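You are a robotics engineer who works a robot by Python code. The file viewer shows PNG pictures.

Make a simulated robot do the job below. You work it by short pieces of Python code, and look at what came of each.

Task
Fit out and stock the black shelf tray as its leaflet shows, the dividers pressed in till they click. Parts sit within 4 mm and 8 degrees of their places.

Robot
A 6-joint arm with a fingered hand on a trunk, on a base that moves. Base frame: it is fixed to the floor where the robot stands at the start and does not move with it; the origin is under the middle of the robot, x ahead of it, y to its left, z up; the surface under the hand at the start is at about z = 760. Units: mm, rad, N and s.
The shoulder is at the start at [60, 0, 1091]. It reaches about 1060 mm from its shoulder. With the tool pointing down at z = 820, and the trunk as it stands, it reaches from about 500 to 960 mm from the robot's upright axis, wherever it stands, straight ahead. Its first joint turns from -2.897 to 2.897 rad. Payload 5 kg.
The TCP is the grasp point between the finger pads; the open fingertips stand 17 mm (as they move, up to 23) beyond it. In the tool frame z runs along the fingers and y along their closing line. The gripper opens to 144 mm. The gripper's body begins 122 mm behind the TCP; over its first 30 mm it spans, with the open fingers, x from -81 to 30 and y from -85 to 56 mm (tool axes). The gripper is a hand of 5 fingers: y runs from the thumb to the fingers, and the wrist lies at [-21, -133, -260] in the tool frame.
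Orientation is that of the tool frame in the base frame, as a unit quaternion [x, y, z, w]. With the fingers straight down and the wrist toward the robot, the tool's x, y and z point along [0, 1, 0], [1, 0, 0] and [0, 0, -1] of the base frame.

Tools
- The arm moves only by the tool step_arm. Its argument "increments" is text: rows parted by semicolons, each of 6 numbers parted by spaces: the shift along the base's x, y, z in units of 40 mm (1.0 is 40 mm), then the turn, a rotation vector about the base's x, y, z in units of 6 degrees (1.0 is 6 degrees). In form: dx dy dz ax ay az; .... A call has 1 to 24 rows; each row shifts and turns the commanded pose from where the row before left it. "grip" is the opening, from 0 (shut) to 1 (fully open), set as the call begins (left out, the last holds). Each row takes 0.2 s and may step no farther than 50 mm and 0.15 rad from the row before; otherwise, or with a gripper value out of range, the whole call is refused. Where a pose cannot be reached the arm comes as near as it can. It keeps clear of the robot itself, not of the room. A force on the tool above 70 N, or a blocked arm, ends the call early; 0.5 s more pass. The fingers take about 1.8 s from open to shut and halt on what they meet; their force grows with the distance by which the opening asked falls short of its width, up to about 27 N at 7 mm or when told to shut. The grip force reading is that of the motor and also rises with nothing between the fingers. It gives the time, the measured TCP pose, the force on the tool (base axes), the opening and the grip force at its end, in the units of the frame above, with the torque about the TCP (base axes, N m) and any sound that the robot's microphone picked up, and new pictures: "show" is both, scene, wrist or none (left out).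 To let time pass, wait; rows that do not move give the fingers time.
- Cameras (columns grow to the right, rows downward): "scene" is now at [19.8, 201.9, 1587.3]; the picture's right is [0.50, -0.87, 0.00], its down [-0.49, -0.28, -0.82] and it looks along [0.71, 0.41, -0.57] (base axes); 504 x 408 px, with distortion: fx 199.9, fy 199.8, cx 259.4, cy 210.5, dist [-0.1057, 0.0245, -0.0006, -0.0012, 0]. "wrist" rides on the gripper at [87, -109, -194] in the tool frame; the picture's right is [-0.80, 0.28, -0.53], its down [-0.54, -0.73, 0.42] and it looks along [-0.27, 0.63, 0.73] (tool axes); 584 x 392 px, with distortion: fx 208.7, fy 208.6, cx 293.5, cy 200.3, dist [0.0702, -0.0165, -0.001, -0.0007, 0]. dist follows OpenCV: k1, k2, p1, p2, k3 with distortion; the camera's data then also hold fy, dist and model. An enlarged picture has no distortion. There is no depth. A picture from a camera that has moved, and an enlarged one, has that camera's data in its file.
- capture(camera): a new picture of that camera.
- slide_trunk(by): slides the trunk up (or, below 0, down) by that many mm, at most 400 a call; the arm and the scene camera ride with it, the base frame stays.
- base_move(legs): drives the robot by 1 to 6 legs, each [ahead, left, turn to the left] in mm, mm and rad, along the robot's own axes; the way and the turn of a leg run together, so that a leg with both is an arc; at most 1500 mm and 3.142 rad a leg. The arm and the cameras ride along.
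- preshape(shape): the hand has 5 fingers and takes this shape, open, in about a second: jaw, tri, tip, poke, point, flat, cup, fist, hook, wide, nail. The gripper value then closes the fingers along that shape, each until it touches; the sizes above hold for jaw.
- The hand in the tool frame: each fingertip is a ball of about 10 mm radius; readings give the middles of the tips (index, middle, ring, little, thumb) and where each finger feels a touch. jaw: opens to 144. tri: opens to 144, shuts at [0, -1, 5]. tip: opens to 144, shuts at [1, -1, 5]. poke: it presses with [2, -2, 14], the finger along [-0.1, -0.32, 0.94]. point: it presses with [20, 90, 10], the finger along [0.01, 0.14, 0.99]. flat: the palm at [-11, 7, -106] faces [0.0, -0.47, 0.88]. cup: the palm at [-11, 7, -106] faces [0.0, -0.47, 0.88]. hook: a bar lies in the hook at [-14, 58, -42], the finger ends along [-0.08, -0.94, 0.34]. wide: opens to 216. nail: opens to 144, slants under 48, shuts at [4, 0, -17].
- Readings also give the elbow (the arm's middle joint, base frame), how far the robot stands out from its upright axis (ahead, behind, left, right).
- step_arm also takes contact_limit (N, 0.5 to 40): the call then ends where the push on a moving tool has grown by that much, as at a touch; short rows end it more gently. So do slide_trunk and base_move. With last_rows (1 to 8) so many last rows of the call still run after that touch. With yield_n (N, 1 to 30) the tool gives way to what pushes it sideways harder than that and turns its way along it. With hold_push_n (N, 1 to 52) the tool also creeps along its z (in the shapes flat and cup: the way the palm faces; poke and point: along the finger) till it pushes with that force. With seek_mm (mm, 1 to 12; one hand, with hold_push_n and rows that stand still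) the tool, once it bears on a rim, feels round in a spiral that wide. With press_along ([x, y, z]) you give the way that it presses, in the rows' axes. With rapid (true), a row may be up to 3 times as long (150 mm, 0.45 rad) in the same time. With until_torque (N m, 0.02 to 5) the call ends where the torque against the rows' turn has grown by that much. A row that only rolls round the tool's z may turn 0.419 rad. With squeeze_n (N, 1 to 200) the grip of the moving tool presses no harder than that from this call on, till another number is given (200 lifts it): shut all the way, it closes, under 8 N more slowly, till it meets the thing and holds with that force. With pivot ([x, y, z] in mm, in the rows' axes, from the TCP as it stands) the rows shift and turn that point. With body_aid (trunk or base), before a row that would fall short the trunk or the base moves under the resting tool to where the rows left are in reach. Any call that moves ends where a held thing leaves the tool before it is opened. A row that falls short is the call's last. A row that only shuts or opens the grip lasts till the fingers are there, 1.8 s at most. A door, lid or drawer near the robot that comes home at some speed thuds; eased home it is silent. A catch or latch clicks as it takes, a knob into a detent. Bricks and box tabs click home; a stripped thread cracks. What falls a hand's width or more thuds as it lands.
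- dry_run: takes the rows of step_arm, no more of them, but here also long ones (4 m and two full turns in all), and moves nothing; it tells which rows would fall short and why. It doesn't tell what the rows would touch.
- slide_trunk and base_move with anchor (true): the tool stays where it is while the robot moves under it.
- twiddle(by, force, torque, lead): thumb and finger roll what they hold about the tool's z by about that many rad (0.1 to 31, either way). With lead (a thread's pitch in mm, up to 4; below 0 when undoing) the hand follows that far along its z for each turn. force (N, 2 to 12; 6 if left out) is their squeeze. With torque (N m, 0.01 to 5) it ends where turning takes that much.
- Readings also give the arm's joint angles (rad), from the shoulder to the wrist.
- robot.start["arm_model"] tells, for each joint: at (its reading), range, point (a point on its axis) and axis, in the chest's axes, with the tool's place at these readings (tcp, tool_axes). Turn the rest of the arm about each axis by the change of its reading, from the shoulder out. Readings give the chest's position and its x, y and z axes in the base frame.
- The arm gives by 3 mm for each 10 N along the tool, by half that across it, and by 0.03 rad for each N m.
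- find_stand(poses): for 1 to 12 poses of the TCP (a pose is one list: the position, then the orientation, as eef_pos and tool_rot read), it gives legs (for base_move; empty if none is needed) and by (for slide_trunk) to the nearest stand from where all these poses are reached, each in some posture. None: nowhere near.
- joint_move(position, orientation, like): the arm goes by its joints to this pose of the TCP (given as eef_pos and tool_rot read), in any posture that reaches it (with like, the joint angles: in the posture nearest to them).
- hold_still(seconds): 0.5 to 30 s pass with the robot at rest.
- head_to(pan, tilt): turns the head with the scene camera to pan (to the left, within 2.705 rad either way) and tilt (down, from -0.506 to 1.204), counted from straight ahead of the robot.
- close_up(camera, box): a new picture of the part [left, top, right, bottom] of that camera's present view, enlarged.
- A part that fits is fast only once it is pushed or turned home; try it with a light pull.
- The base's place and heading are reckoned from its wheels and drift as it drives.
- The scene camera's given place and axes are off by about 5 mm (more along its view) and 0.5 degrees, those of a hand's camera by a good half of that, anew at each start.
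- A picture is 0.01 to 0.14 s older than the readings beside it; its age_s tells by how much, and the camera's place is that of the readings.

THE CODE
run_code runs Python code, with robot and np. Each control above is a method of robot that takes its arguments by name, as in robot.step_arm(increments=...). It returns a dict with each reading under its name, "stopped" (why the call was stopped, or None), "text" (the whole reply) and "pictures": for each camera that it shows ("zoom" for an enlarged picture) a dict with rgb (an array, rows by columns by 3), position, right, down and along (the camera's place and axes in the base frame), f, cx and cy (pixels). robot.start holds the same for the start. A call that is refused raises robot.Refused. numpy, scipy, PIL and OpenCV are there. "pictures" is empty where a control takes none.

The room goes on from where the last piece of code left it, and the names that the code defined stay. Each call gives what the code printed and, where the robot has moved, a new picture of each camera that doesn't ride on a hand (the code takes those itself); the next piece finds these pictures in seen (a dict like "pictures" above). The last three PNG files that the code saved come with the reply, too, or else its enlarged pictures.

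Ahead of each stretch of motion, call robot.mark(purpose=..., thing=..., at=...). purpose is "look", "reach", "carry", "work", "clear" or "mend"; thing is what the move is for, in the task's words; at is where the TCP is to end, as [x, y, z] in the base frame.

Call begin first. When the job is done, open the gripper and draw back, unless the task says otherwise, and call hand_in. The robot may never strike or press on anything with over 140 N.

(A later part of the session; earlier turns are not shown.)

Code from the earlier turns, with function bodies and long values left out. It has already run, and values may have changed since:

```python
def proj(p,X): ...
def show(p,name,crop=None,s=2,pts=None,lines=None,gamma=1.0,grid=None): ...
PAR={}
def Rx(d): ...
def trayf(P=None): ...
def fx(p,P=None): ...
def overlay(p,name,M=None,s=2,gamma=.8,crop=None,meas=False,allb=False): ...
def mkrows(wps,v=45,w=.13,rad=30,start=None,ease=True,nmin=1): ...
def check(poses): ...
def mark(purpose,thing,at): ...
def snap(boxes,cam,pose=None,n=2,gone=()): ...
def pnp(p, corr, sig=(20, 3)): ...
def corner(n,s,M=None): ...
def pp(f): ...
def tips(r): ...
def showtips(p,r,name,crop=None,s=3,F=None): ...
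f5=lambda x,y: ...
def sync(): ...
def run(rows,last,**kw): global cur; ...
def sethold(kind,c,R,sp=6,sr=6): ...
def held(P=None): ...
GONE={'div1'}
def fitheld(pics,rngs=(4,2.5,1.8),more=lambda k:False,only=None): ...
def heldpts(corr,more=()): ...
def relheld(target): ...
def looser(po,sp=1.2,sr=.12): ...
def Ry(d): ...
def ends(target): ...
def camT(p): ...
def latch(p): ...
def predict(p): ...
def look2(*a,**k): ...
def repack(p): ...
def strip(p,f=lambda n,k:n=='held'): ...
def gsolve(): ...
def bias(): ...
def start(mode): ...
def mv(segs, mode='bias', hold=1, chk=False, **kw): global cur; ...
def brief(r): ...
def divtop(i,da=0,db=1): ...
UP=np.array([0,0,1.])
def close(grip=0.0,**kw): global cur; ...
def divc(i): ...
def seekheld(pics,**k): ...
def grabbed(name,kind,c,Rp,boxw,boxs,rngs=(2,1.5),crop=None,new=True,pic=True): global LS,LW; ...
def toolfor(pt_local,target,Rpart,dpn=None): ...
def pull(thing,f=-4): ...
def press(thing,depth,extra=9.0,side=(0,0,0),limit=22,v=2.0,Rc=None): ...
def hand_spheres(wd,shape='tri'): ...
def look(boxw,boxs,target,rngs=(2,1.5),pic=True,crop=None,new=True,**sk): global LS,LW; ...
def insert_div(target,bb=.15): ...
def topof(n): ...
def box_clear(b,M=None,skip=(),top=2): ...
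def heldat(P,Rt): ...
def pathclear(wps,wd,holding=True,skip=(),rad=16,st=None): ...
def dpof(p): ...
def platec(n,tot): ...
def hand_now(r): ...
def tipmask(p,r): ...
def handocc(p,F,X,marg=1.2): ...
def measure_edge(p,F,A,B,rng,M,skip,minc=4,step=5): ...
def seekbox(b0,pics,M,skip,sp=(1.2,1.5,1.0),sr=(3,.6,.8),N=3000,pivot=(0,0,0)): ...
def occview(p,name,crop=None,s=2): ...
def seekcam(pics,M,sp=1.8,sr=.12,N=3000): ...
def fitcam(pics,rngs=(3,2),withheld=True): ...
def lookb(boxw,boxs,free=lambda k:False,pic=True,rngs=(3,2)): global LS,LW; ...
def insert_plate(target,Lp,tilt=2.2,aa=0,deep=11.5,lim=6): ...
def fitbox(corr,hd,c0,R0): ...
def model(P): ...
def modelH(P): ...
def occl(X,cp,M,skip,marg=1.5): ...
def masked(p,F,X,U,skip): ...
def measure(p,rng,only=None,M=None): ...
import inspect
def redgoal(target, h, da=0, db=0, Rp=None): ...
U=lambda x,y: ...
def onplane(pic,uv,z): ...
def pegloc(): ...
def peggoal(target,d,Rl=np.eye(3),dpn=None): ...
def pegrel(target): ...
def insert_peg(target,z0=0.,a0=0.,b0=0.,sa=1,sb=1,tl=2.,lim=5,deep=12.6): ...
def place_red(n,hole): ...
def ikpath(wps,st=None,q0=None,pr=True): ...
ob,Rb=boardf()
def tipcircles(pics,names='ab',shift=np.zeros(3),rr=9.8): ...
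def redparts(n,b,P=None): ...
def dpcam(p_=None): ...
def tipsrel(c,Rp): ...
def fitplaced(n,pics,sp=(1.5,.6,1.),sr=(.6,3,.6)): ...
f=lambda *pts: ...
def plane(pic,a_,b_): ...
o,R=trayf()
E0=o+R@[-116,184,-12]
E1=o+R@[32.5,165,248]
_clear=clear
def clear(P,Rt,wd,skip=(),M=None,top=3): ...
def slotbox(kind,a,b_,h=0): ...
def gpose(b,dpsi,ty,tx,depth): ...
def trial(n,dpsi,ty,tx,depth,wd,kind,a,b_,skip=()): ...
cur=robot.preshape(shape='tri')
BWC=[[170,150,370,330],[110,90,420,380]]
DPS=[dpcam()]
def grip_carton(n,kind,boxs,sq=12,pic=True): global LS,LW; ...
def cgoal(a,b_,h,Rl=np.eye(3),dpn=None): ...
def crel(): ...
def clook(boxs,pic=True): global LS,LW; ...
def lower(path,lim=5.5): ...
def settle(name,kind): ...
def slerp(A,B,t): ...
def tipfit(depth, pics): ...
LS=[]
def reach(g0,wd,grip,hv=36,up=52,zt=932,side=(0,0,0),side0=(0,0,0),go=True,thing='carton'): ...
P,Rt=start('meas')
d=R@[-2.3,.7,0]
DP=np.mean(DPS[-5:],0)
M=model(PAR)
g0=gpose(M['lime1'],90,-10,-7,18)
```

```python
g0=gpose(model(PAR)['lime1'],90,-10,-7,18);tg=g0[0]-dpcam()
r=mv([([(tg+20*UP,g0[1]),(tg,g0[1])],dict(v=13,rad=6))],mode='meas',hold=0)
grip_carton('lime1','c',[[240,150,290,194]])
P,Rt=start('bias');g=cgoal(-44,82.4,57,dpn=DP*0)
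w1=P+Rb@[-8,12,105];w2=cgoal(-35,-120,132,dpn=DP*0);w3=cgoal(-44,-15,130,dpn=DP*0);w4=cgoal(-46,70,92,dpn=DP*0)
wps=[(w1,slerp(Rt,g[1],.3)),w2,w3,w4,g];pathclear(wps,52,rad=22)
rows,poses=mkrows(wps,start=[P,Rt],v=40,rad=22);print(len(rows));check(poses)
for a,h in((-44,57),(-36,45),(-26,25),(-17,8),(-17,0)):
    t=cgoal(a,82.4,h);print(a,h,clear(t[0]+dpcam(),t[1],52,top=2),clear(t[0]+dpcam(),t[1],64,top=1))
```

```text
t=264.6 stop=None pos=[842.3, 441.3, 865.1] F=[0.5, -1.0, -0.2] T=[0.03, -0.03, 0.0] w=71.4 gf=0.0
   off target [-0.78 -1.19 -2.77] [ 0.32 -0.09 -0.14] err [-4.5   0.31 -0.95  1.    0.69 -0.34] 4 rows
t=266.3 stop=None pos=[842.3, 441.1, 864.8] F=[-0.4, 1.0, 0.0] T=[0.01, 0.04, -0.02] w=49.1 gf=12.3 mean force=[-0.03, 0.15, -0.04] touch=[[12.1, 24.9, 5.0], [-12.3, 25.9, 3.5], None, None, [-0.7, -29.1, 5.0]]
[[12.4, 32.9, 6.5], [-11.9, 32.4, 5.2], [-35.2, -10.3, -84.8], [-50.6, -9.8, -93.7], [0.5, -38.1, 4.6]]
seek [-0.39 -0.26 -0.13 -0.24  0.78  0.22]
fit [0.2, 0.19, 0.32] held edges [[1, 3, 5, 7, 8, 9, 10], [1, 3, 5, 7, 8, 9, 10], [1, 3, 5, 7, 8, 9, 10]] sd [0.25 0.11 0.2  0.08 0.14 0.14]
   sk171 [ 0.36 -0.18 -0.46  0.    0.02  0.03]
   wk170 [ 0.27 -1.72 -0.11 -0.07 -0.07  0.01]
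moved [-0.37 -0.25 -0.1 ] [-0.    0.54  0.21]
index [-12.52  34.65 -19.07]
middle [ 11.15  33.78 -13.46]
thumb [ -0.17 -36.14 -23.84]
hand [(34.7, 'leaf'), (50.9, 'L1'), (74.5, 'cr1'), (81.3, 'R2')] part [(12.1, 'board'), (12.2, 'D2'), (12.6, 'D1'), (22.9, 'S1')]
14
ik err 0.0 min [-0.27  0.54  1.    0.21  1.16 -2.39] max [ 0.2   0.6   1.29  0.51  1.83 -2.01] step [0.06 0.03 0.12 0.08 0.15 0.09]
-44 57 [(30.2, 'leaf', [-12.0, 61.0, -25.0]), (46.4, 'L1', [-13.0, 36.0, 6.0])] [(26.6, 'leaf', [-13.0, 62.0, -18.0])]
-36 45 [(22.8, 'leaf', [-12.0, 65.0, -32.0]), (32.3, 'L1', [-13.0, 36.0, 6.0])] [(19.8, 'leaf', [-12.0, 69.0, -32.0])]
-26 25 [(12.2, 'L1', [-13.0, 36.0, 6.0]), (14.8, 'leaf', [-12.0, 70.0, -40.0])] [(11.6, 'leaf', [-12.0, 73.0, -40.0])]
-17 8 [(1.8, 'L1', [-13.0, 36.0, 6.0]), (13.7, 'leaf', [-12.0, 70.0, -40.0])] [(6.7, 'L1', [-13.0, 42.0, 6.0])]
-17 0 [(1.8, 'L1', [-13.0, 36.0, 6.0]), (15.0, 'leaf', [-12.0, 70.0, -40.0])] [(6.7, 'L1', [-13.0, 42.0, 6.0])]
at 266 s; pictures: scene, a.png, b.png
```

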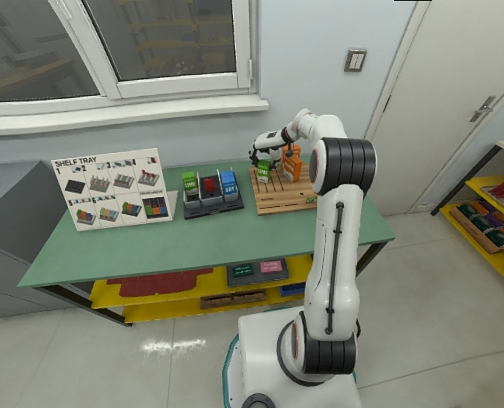

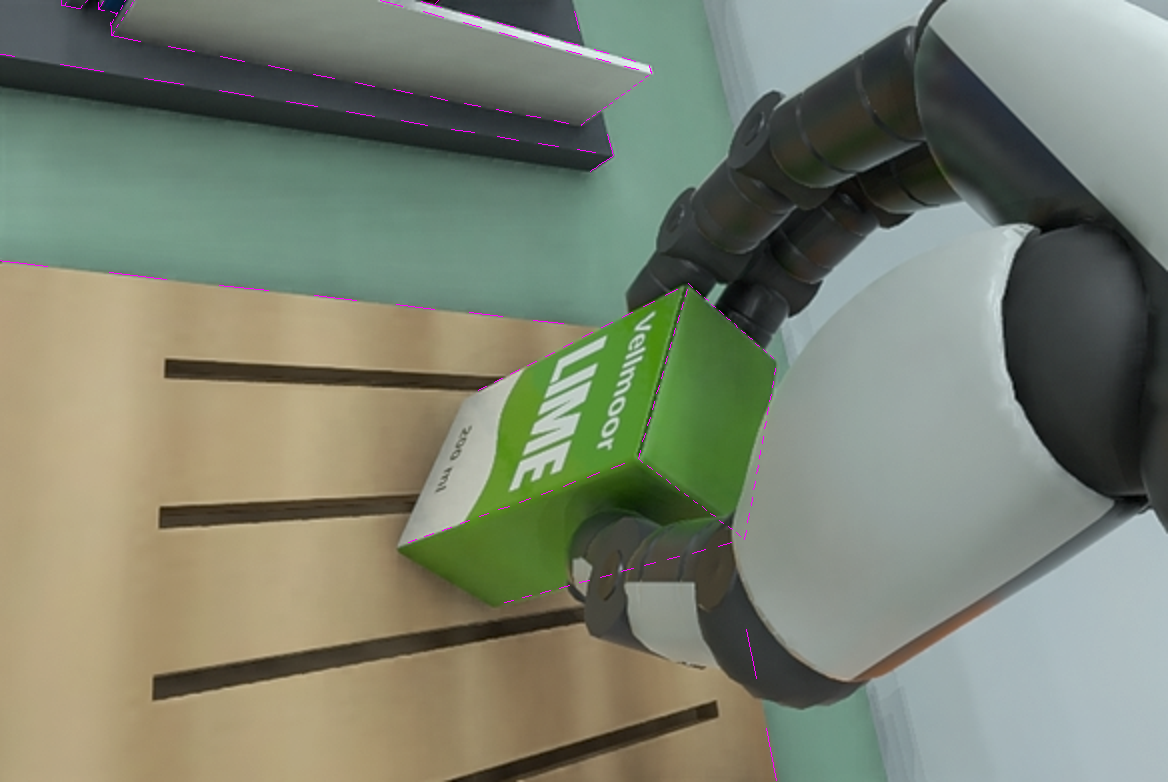

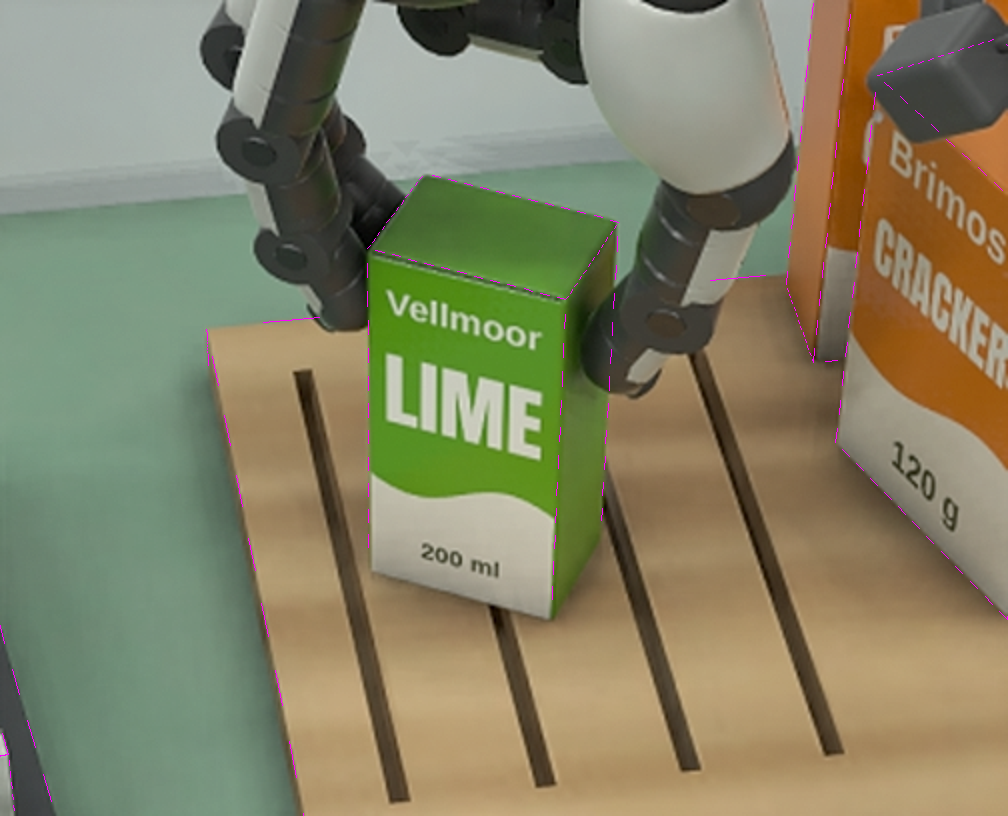

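```python
mark('carry','second lime carton to the left lane',cgoal(-17,82.4,0,dpn=DP*0)[0])
r=mv([(wps,dict(v=40,rad=22))],chk=True)
clook([[164,156,222,204],[160,150,256,228]])
```

```text
ik err 0.0 min [-0.27  0.54  1.    0.21  1.16 -2.39] max [ 0.2   0.6   1.29  0.51  1.83 -2.01] step [0.06 0.03 0.12 0.08 0.15 0.09]
t=270.3 stop=None pos=[646.5, 732.6, 923.3] F=[-0.4, -0.9, -1.0] T=[0.02, -0.02, -0.01] w=49.5 gf=12.2 touch=[[11.6, 25.2, 5.4], [-12.8, 25.7, 4.9], None, None, [0.1, -29.3, 3.3]]
   off target [ 0.32  1.21 -0.72] [-0.67  0.76  0.29] err [-3.59  2.41  0.53  0.    1.06 -0.04] 15 rows
seek [-2.48  1.18 -6.49  3.98  1.11 -1.03]
fit [0.22, 0.28, 0.29, 0.18] held edges [[0, 1, 3, 4, 5, 7, 8, 9, 10], [0, 1, 3, 4, 5, 8, 9, 10], [0, 1, 3, 4, 5, 7, 8, 9, 10], [0, 1, 3, 4, 5, 7, 8, 9, 10]] sd [0.12 0.11 0.16 0.07 0.08 0.13]
   wk172 [-0.73 -0.36  0.13 -0.06 -0.09  0.09]
   sk173 [-0.05 -0.58  0.13  0.01  0.03  0.02]
carton bottom [-45.89  87.96  48.53] top [-41.93  80.02 153.05] rot [4.35 2.15 0.33]
   moved in hand [-1.09  2.67 -7.84] [4.67 1.15 0.13]
at 270 s; pictures: scene, a.png, b.png
```

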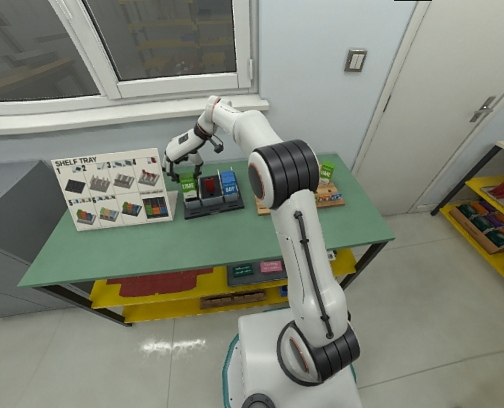

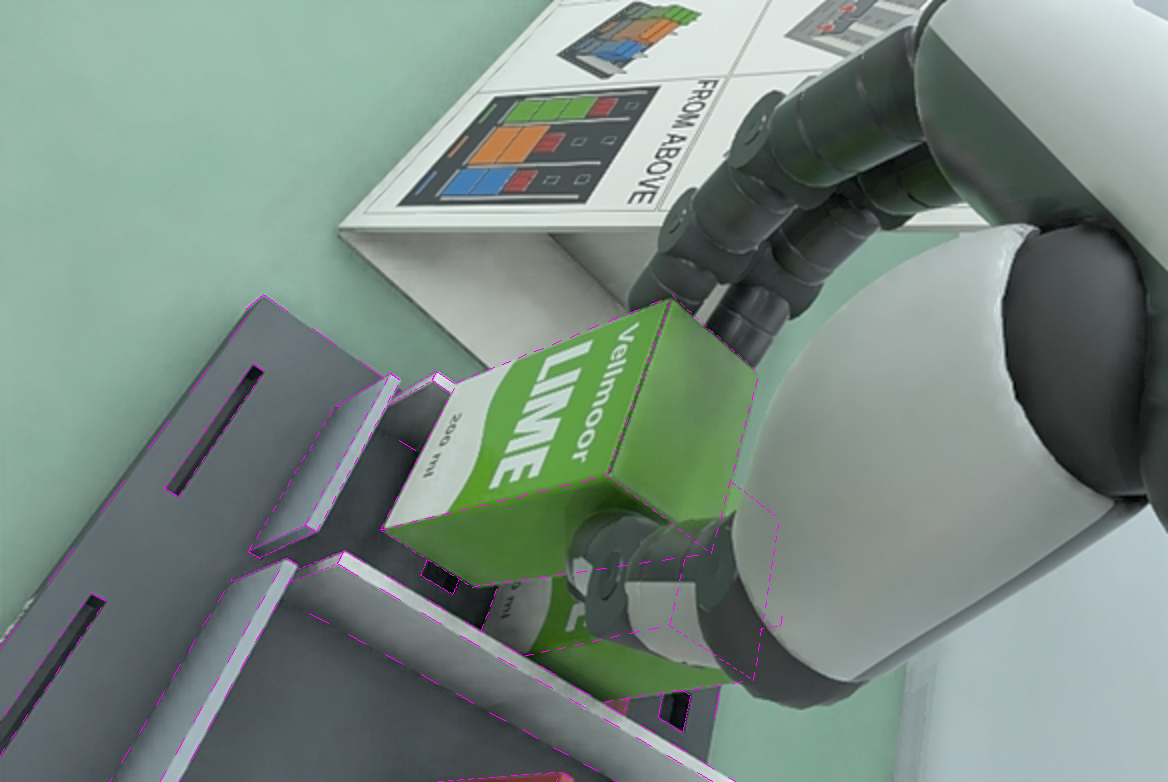

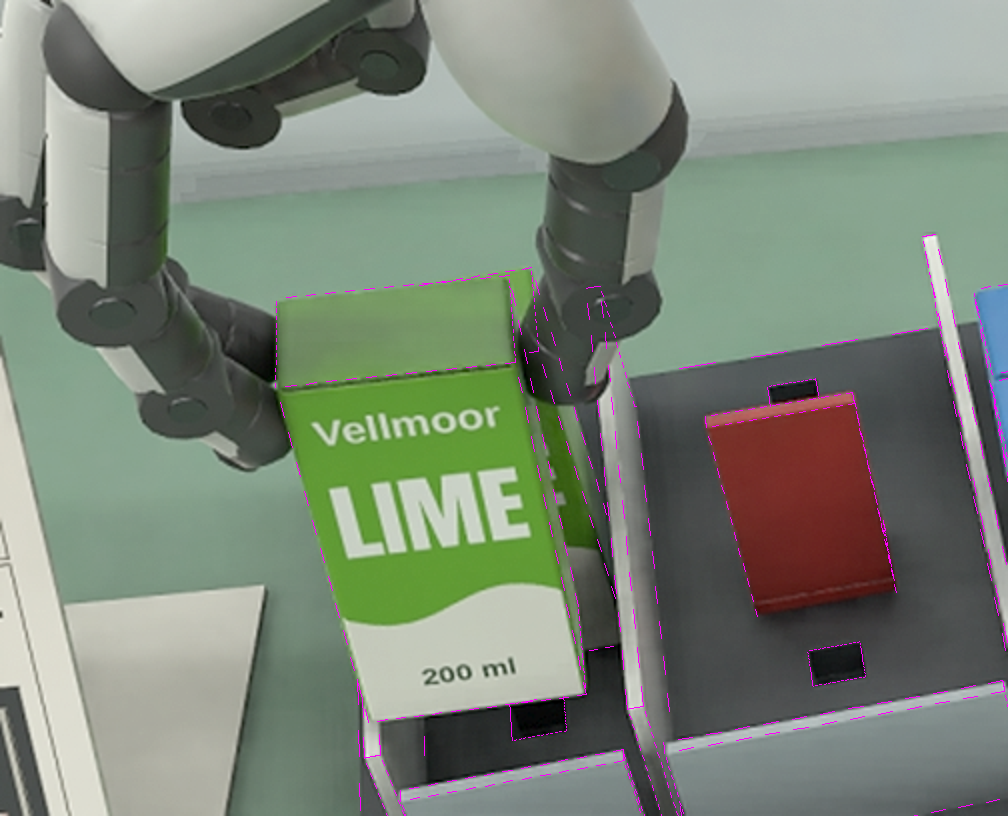

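```python
h=held();tipsrel(h[0]+h[1][:,2]*h[2][2],h[1])
for a,h_ in((-46,50),(-44,42),(-36,25),(-26,10),(-20,4),(-17.3,2),(-17.3,0)):
    t=cgoal(a,82.4,h_);print(a,h_,clear(t[0]+dpcam(),t[1],52,top=2),clear(t[0]+dpcam(),t[1],62,top=1))
# where are the knuckles really? project my spheres
def showhand(pic,wd,name):
    S=hand_spheres(wd);P,Rt=start('meas');X=P+dpcam()+S[:,:3]@Rt.T;F=fx(pic);L=[]
    for x,r_ in list(zip(X,S[:,3]))[25:55]:
        d=x-F['position'];d/=np.linalg.norm(d);e1=np.cross(d,UP);e1/=np.linalg.norm(e1);e2=np.cross(d,e1);t=np.linspace(0,2*np.pi,25)
        Uv=proj(F,x+r_*(np.cos(t)[:,None]*e1+np.sin(t)[:,None]*e2));L+=[[Uv[j],Uv[j+1]] for j in range(0,24,2)]
    L.append(proj(F,[E0,E1]));show(pic,name,s=2,lines=L)
showhand(LS[1],52,'a')
```

```text
index [-11.89  35.16 -12.11]
middle [12.13 35.12 -7.79]
thumb [  1.14 -34.64 -11.56]
-46 50 [(27.8, 'leaf', [-12.0, 61.0, -25.0]), (48.1, 'L1', [-13.0, 36.0, 6.0])] [(24.7, 'leaf', [-13.0, 61.0, -18.0])]
-44 42 [(24.2, 'leaf', [-12.0, 61.0, -25.0]), (41.2, 'L1', [-13.0, 36.0, 6.0])] [(21.6, 'leaf', [-12.0, 65.0, -25.0])]
-36 25 [(14.5, 'leaf', [-12.0, 70.0, -40.0]), (25.2, 'L1', [-13.0, 36.0, 6.0])] [(12.6, 'leaf', [-12.0, 69.0, -32.0])]
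-26 10 [(8.2, 'leaf', [-12.0, 70.0, -40.0]), (12.2, 'L1', [-13.0, 36.0, 6.0])] [(5.5, 'leaf', [-12.0, 73.0, -40.0])]
-20 4 [(7.0, 'leaf', [-12.0, 70.0, -40.0]), (7.3, 'L1', [-13.0, 36.0, 6.0])] [(4.2, 'leaf', [-12.0, 73.0, -40.0])]
-17.3 2 [(5.4, 'L1', [-13.0, 36.0, 6.0]), (7.2, 'leaf', [-12.0, 70.0, -40.0])] [(4.4, 'leaf', [-12.0, 73.0, -40.0])]
-17.3 0 [(5.4, 'L1', [-13.0, 36.0, 6.0]), (7.4, 'leaf', [-12.0, 70.0, -40.0])] [(4.7, 'leaf', [-12.0, 73.0, -40.0])]
at 270 s; pictures: a.png
```

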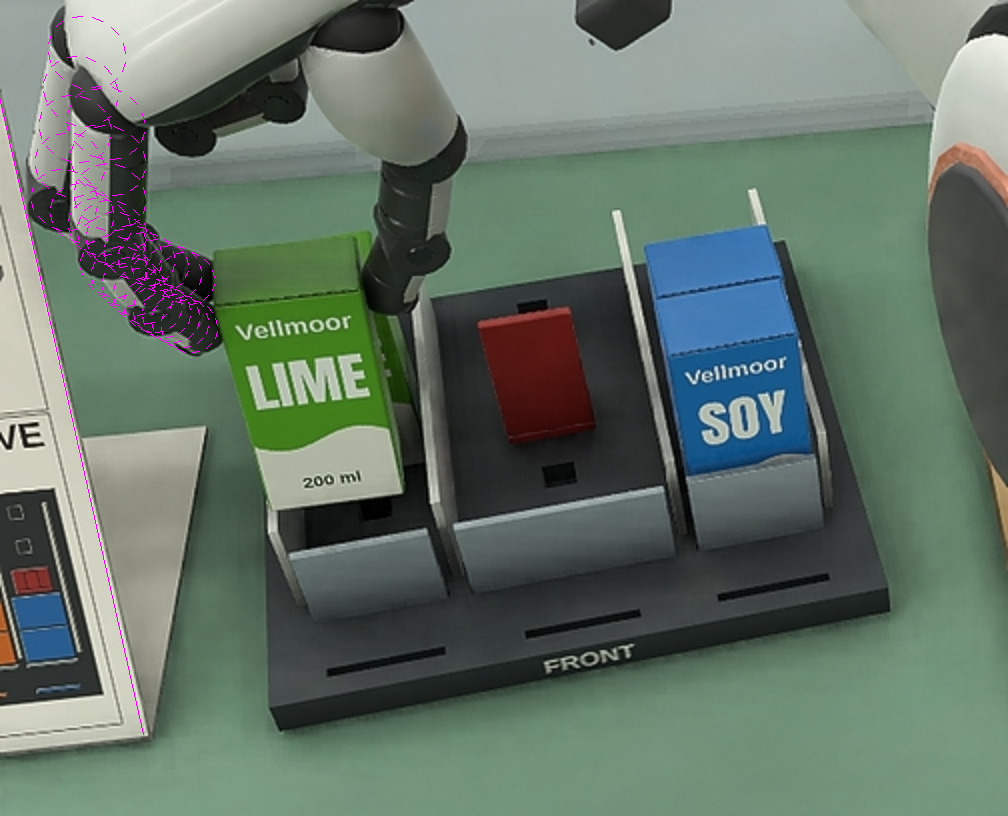

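```python
zz=snap([[156,148,196,192]],'scene',pose=LS[0]['pose'],gone=GONE,n=3)[0]
P,Rt=start('meas');Pt=P+dpcam();F=fx(zz);L=[]
for ch in([(12,36,6),(14,46.4,-9),(15,55,-32),(15,44,-100)],[(-13,36,6),(-13,52.4,-10),(-12,69.8,-40),(-11,48,-108)]):
    L.append(proj(F,Pt+np.array(ch)@Rt.T))
show(zz,'a',s=2,lines=L,gamma=.7,grid=25)
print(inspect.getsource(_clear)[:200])
```

```text
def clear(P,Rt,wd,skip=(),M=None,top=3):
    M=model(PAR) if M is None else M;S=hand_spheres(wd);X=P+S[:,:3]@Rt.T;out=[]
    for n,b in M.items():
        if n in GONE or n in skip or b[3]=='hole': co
at 270 s; pictures: a.png
```

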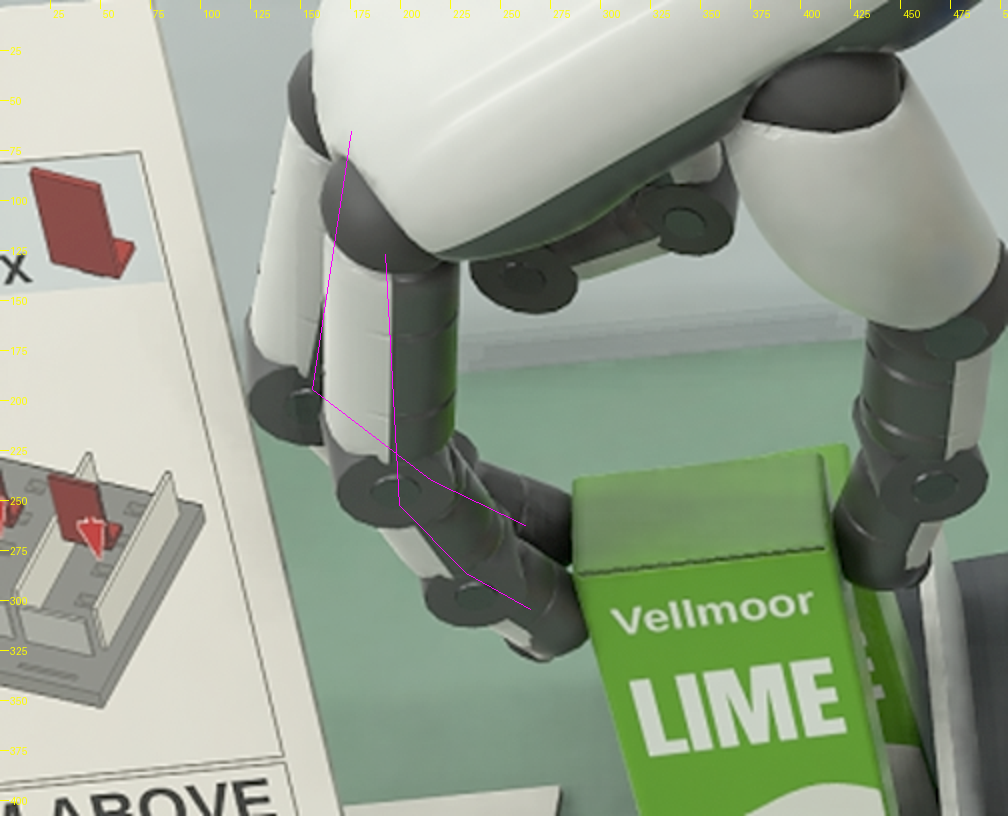

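```python
Rl=Rx(1.6)
path=[(-45,82.6,49.5,Rl),(-42,82.6,36,Rl),(-33,82.4,15,Rl),(-18,82.2,4,Rl),(-18,82.2,-.2,Rl)]
for p_ in path:
    t=cgoal(*p_);print(clear(t[0]+dpcam(),t[1],52,top=2),clear(t[0]+dpcam(),t[1],63,top=1))
wps=[cgoal(*p_) for p_ in path]
r=mv([([wps[0]],dict(v=3,w=.025,ease=False)),(wps[1:],dict(v=5,w=.02,rad=3,ease=False))],mode='meas',contact_limit=5.5,squeeze_n=14)
clook([[164,160,222,208],[160,150,256,228]])
```

```text
[(30.0, 'leaf', [-12.0, 61.0, -25.0]), (47.3, 'L1', [-13.0, 36.0, 6.0])] [(26.7, 'leaf', [-13.0, 61.0, -18.0])]
[(24.5, 'leaf', [-12.0, 65.0, -32.0]), (35.9, 'L1', [-13.0, 36.0, 6.0])] [(21.7, 'leaf', [-12.0, 65.0, -25.0])]
[(14.5, 'leaf', [-12.0, 70.0, -40.0]), (18.3, 'L1', [-13.0, 36.0, 6.0])] [(11.9, 'leaf', [-12.0, 73.0, -40.0])]
[(3.9, 'L1', [-13.0, 36.0, 6.0]), (11.1, 'leaf', [-12.0, 70.0, -40.0])] [(7.8, 'L1', [-13.0, 42.0, 6.0])]
[(3.9, 'L1', [-13.0, 36.0, 6.0]), (11.4, 'leaf', [-12.0, 70.0, -40.0])] [(7.8, 'L1', [-13.0, 42.0, 6.0])]
t=273.8 stop=None pos=[668.2, 741.3, 875.7] F=[0.4, 0.0, 1.8] T=[-0.04, -0.01, -0.03] w=47.8 gf=13.7 touch=[[13.4, 25.1, 4.9], [-12.9, 25.1, 4.9], None, None, [0.7, -28.3, 4.5]]
   off target [-0.78  0.13  0.99] [ 0.16 -0.17 -0.11] err [-4.37  2.54  1.52  0.18  0.89 -0.17] 16 rows
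seek [ 0.14  0.11 -0.55 -0.13  0.24  0.4 ]
fit [0.27, 0.27, 0.41, 0.23] held edges [[1, 3, 4, 5, 8, 9], [1, 3, 4, 5, 8, 9], [1, 3, 5, 7, 8, 9, 10], [1, 3, 5, 7, 8, 9, 10]] sd [0.1  0.12 0.16 0.1  0.09 0.14]
   wk174 [-0.19  0.76 -1.27  0.05 -0.06  0.16]
   sk175 [ 0.2  -0.48 -0.4   0.01  0.01  0.04]
carton bottom [-18.91  81.83   0.91] top [-18.59  79.28 105.78] rot [ 1.39  0.18 -0.34]
   moved in hand [ 0.1   0.16 -0.74] [-0.29  0.24 -0.27]
at 274 s; pictures: scene, a.png, b.png
```

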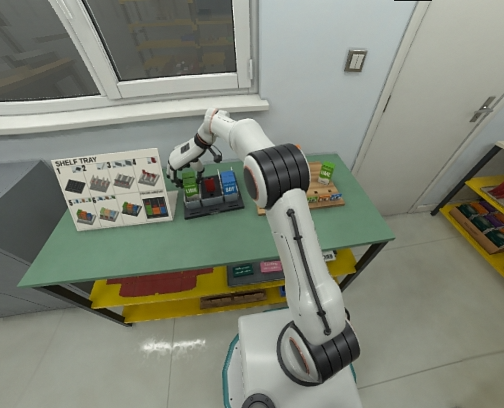

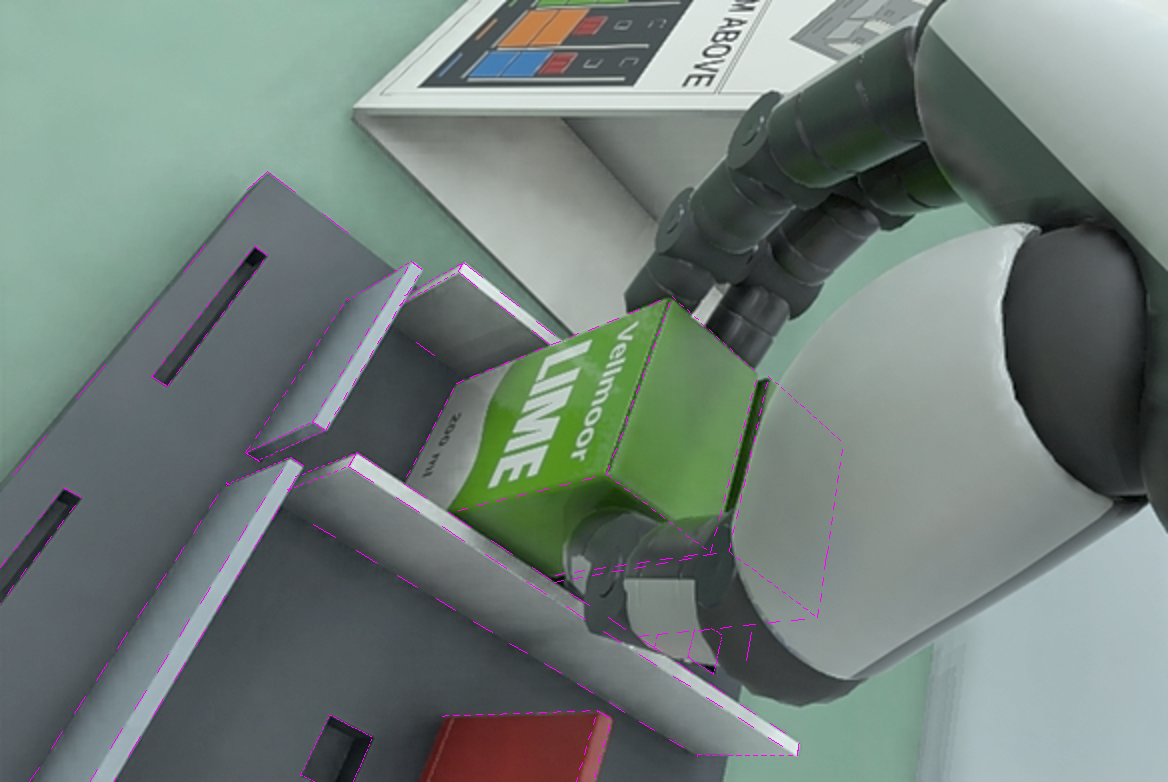

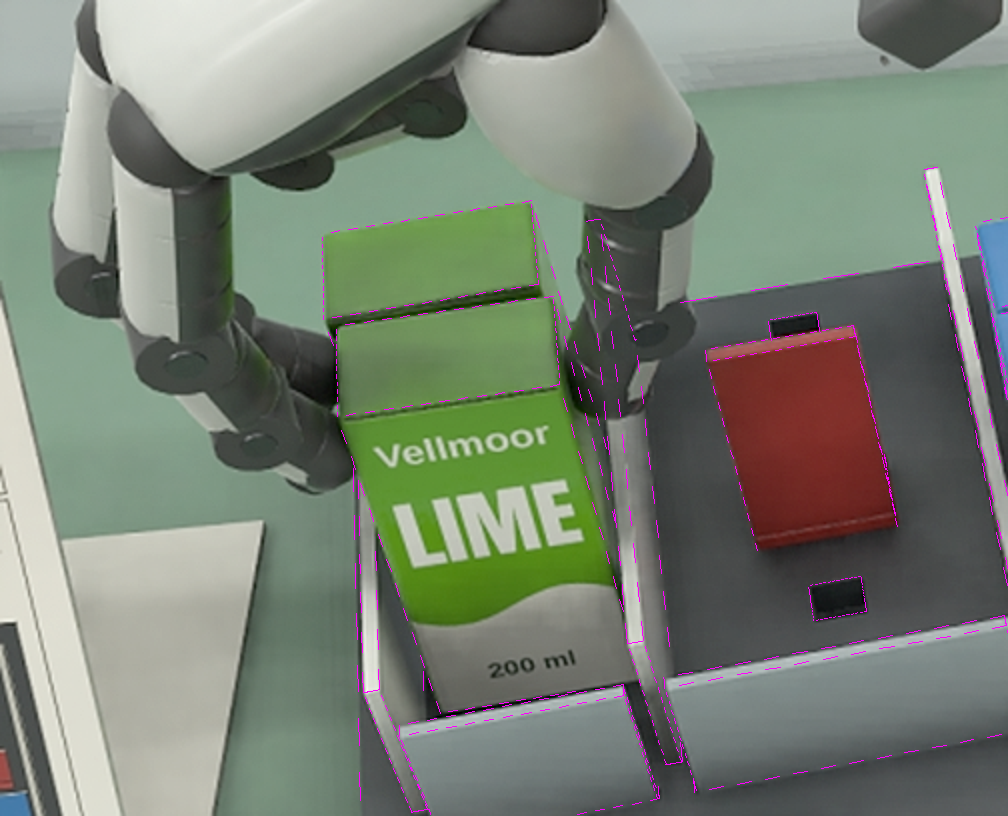

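```python
P,Rt=start('meas');d=R@[2.1,.3,0]
r=mv([([(P+2.6*UP+d*.5,None),(P+2.6*UP+d,None),(P+d+.2*UP,None)],dict(v=2.8,rad=0,ease=False))],mode='meas')
clook([[164,160,222,208],[160,150,256,228]],pic=False)
mark('clear','second lime carton',np.array(cur['eef_pos'])+45*UP)
close(0.445)
h=held();o,R=trayf();bot=R.T@(h[0]-h[1][:,2]*h[2][2]-o)
b0=slotbox('c',bot[0],bot[1]);LW=snap(BWC,'wrist',gone=GONE);LS=snap([[164,160,222,208]],'scene',gone=GONE);looser(LW[0]['pose'])
for p_ in LW+LS: tipmask(p_,cur)
fitcam(LW+LS,withheld=False);sethold('c',b0[0],b0[1],1,1);seekheld(LW+LS,sp=(1,1,.3),sr=(.5,.5,1));fitheld(LW+LS,(2,1.5));crel();settle('L2','c')
overlay(LS[0],'b');h=held();tipsrel(h[0]+h[1][:,2]*h[2][2],h[1])
```

```text
t=274.6 stop=None pos=[671.9, 740.5, 877.3] F=[0.3, 0.1, 0.3] T=[0.0, -0.03, -0.02] w=47.8 gf=13.8 touch=[[13.2, 25.5, 4.7], [-13.0, 25.7, 5.1], None, None, [1.5, -29.5, 5.1]]
   off target [ 1.88 -1.89  1.4 ] [-0.02  0.11  0.01] err [-2.49  0.65  2.92  0.15  1.   -0.17] 4 rows
seek [-0.04 -0.2   0.24  0.18 -0.17  0.16]
fit [0.29, 0.3, 0.39, 0.23] held edges [[1, 3, 4, 5, 7, 8, 9], [1, 3, 4, 5, 7, 8, 9], [1, 3, 4, 5, 7, 8, 9, 10], [1, 3, 4, 5, 7, 8, 9, 10]] sd [0.1  0.12 0.15 0.1  0.08 0.14]
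   wk176 [ 1.04  0.77 -0.7   0.12 -0.08  0.1 ]
   sk177 [ 0.22 -0.6  -0.27  0.02  0.02  0.03]
carton bottom [-16.5   81.27   1.54] top [-16.87  78.29 106.39] rot [ 1.63 -0.19 -0.63]
   moved in hand [-0.14 -0.08  0.45] [ 0.24 -0.33 -0.26]
t=276.1 stop=None pos=[671.3, 740.8, 875.4] F=[0.0, -0.5, -0.5] T=[-0.01, -0.02, 0.04] w=64.3 gf=0.0 mean force=[-0.25, 0.48, 0.54]
seek [ 0.39 -0.    0.32 -0.09  0.39  0.43]
fit [0.29, 0.28, 0.25] held edges [[1, 3, 4, 5, 7, 8, 9], [1, 3, 4, 5, 7, 8, 9], [1, 3, 5, 7, 8, 9, 10]] sd [0.1  0.13 0.16 0.11 0.09 0.15]
   sk179 [ 0.83  0.11 -0.33 -0.02  0.01  0.05]
   wk178 [-0.26  1.05 -0.1   0.05 -0.11  0.1 ]
carton bottom [-16.7   81.     0.75] top [-16.18  81.17 105.65] rot [-0.09  0.29 -0.05]
L2 [-16.44  81.09] -0.046777768990590066
index [-12.72  42.23 -13.1 ]
middle [11.55 42.21 -7.01]
thumb [  0.23 -44.16 -14.18]
at 276 s; pictures: scene, b.png
```

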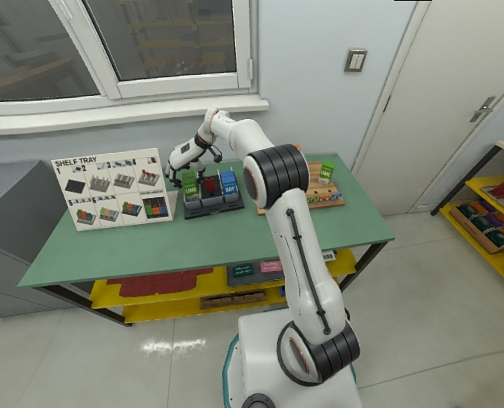

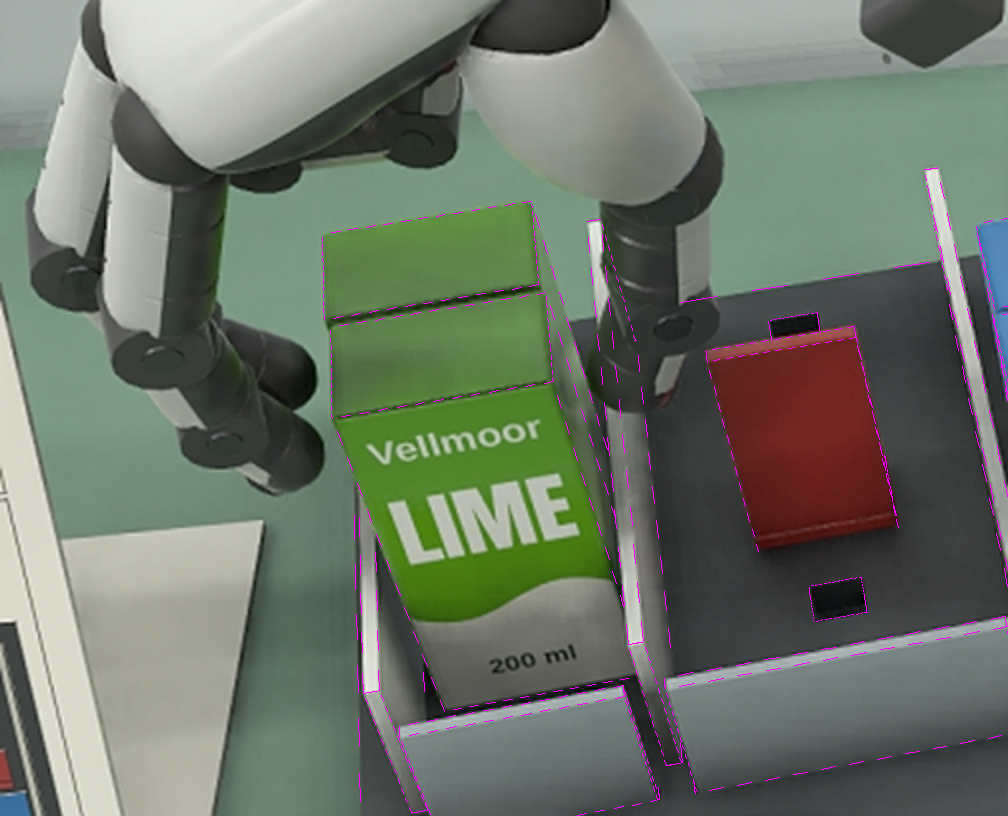

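```python
DP=np.mean(DPS[-5:],0);M=model(PAR);g0=gpose(M['lime3'],90,-10,-1.5,18)
reach(g0,64,None,zt=932,up=46,side0=R@[-24,0,0],side=(-14,18,0),go=False)
r=reach(g0,64,None,zt=932,up=46,side0=R@[-24,0,0],side=(-14,18,0),thing='third lime carton')
dp=lookb(BWC,[[305,146,355,190],[276,146,360,218]],free=lambda k:k in('lime3x','lime3y','lime3t'))
print([PAR['lime3'+k] for k in 'xyt'],dpcam());tipsrel(topof('lime3'),model(PAR)['lime3'][1])
```

```text
hand [(4.9, 'L2'), (9.5, 'L1'), (9.9, 'leaf'), (12.2, 'lime3')] part []
17
ik err 0.0 min [-0.29  0.39  0.97  0.25  1.3  -2.17] max [ 0.61  0.74  1.46  0.41  1.5  -2.1 ] step [0.07 0.08 0.1  0.03 0.03 0.02]
hand [(4.9, 'L2'), (9.5, 'L1'), (9.9, 'leaf'), (12.2, 'lime3')] part []
ik err 0.0 min [-0.29  0.39  0.97  0.25  1.3  -2.17] max [ 0.61  0.74  1.46  0.41  1.5  -2.1 ] step [0.07 0.08 0.1  0.03 0.03 0.02]
t=281.0 stop=None pos=[876.8, 140.8, 900.7] F=[0.6, 0.3, 0.2] T=[-0.02, -0.02, -0.01] w=63.9 gf=0.0
   off target [ 2.31 -0.07 -1.74] [0.17 1.13 0.29] err [-1.63  1.18 -0.39  0.77  0.83 -0.  ] 18 rows
fit [0.5, 0.28, 0.25, 0.22] [ 0.95 -1.76  0.07 -0.15 -0.02 -0.05] dp [ 1.05 -2.37 -0.02]
[np.float64(875.7876447945239), np.float64(141.83484607438527), np.float64(-24.922668062459618)] [ 1.47 -0.74 -3.68]
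index [-9.3  41.66 13.65]
middle [14.64 41.44 18.5 ]
thumb [  4.47 -44.56  16.5 ]
at 281 s; pictures: scene, a.png, b.png
```

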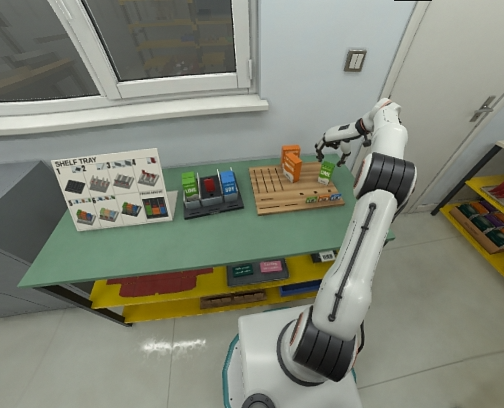

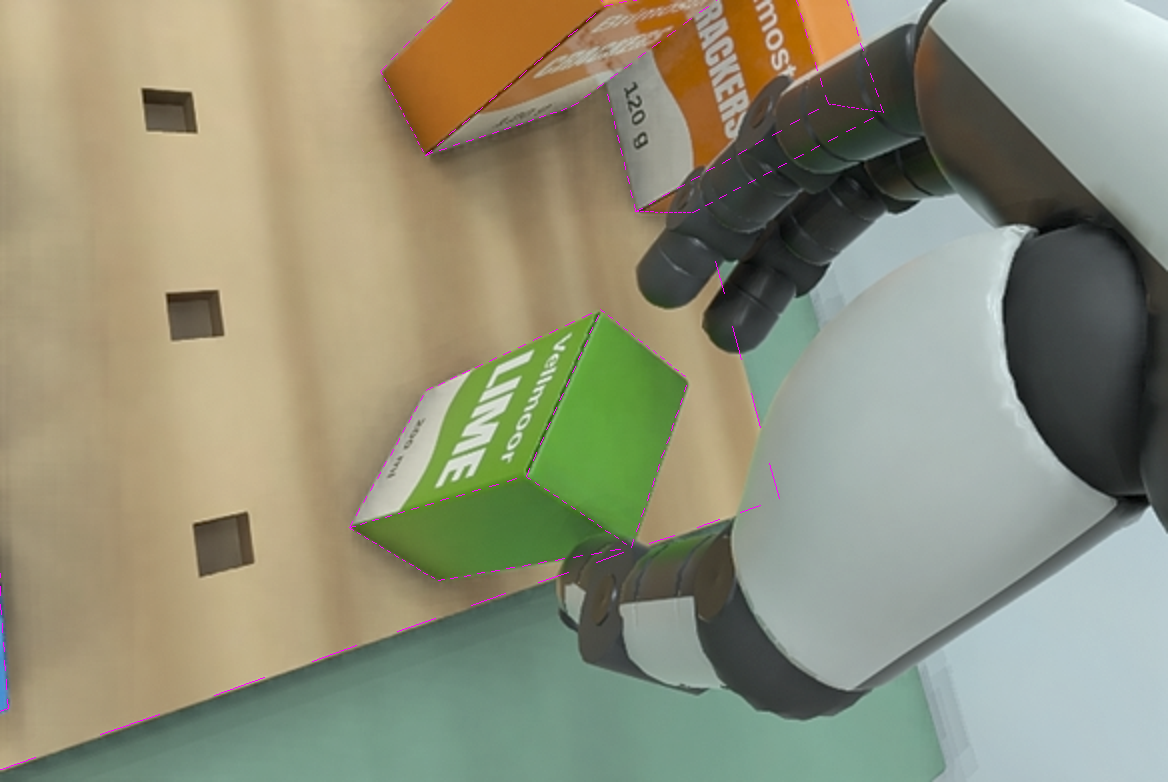

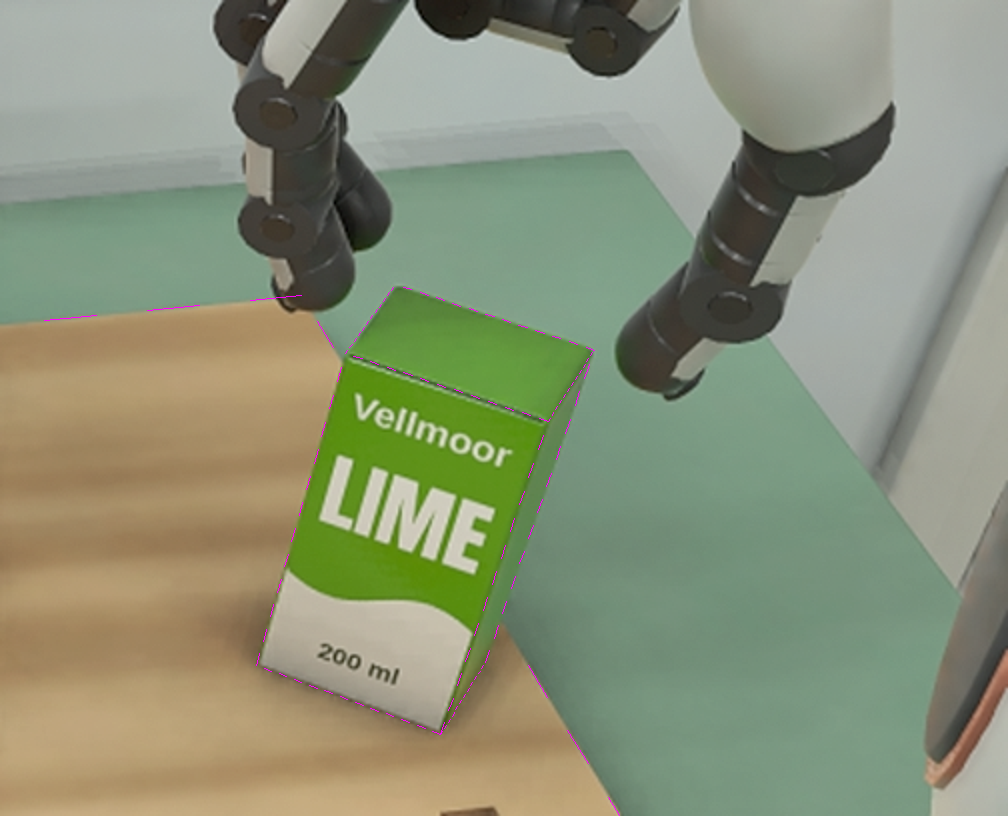

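```python
g0=gpose(model(PAR)['lime3'],90,-10,-1.5,18);tg=g0[0]-dpcam()
r=mv([([(tg+22*UP,g0[1]),(tg,g0[1])],dict(v=13,rad=6))],mode='meas',hold=0,grip=0.5)
grip_carton('lime3','c',[[305,150,355,194]],sq=14)
P,Rt=start('bias');Z=DP*0;g=cgoal(-64,82.4,57,dpn=Z)
w1=P+Rb@[-15,8,50];w2=cgoal(-125,-150,70,dpn=Z);w3=cgoal(-112,20,70,dpn=Z);w4=cgoal(-80,76,66,dpn=Z)
w15=ob+Rb@[-62,-30,0];w15[2]=w2[0][2]
wps=[(w1,None),(w15,slerp(Rt,g[1],.45)),w2,w3,w4,g];pathclear(wps,52,rad=24)
rows,poses=mkrows(wps,start=[P,Rt],v=40,rad=24);print(len(rows));check(poses)
for a,h_ in((-64,57),(-56.5,45),(-56.5,20),(-56.5,0)):
    t=cgoal(a,82.4,h_);print(a,h_,clear(t[0]+dpcam(),t[1],52,top=2),clear(t[0]+dpcam(),t[1],64,top=1))
```

```text
t=282.1 stop=None pos=[870.5, 147.1, 868.5] F=[-0.4, -0.9, 0.0] T=[-0.01, -0.01, -0.03] w=70.5 gf=0.1
   off target [-3.4   3.37  2.01] [ 0.03  0.1  -0.02] err [-5.02  4.56  1.62  0.81  0.91 -0.01] 4 rows
t=283.8 stop=None pos=[870.5, 146.7, 868.4] F=[-0.2, -0.5, 0.0] T=[0.0, -0.02, -0.01] w=48.4 gf=14.2 mean force=[-0.04, -0.1, 0.0] touch=[[11.7, 26.0, 4.7], [-12.4, 25.4, 4.7], None, None, [0.3, -27.5, 4.9]]
[[11.8, 32.9, 6.7], [-11.9, 32.7, 5.1], [-34.9, -10.2, -84.9], [-50.7, -10.6, -93.8], [-0.2, -37.2, 4.2]]
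seek [-0.7  -0.22  0.35 -0.08  0.57 -0.68]
fit [0.36, 0.25, 0.25] held edges [[1, 3, 5, 8, 9, 10], [1, 3, 5, 8, 9, 10], [1, 3, 5, 7, 8, 9, 10]] sd [0.26 0.09 0.21 0.08 0.16 0.15]
   wk182 [ 0.5  -1.76 -0.88 -0.08  0.11 -0.07]
   sk183 [-0.11  0.03 -0.1   0.01  0.02 -0.02]
moved [-0.64 -0.18  0.13] [-0.09  0.59 -0.73]
index [-14.09  34.48 -20.49]
middle [  8.93  34.52 -14.61]
thumb [ -1.53 -35.51 -17.74]
hand [(41.7, 'L2'), (43.7, 'leaf'), (44.5, 'cr1'), (60.6, 'S1')] part [(10.5, 'board'), (11.4, 'L2'), (12.2, 'D2'), (12.6, 'D1')]
19
ik err 0.0 min [-0.32  0.31  1.08  0.21  1.34 -2.49] max [ 0.6   0.69  1.53  0.33  1.64 -2.04] step [0.07 0.07 0.09 0.03 0.06 0.1 ]
-64 57 [(37.1, 'L2', [-13.0, 36.0, 6.0]), (41.8, 'leaf', [-13.0, 52.0, -10.0])] [(38.0, 'leaf', [-13.0, 58.0, -10.0])]
-56.5 45 [(23.6, 'L2', [-13.0, 36.0, 6.0]), (33.7, 'leaf', [-12.0, 61.0, -25.0])] [(26.0, 'L2', [-13.0, 42.0, 6.0])]
-56.5 20 [(6.3, 'L2', [-13.0, 36.0, 6.0]), (26.1, 'leaf', [-12.0, 65.0, -32.0])] [(10.7, 'L2', [-13.0, 42.0, 6.0])]
-56.5 0 [(5.6, 'L2', [-13.0, 36.0, 6.0]), (20.2, 'leaf', [-12.0, 70.0, -40.0])] [(10.1, 'L2', [-13.0, 42.0, 6.0])]
at 284 s; pictures: scene, a.png, b.png
```

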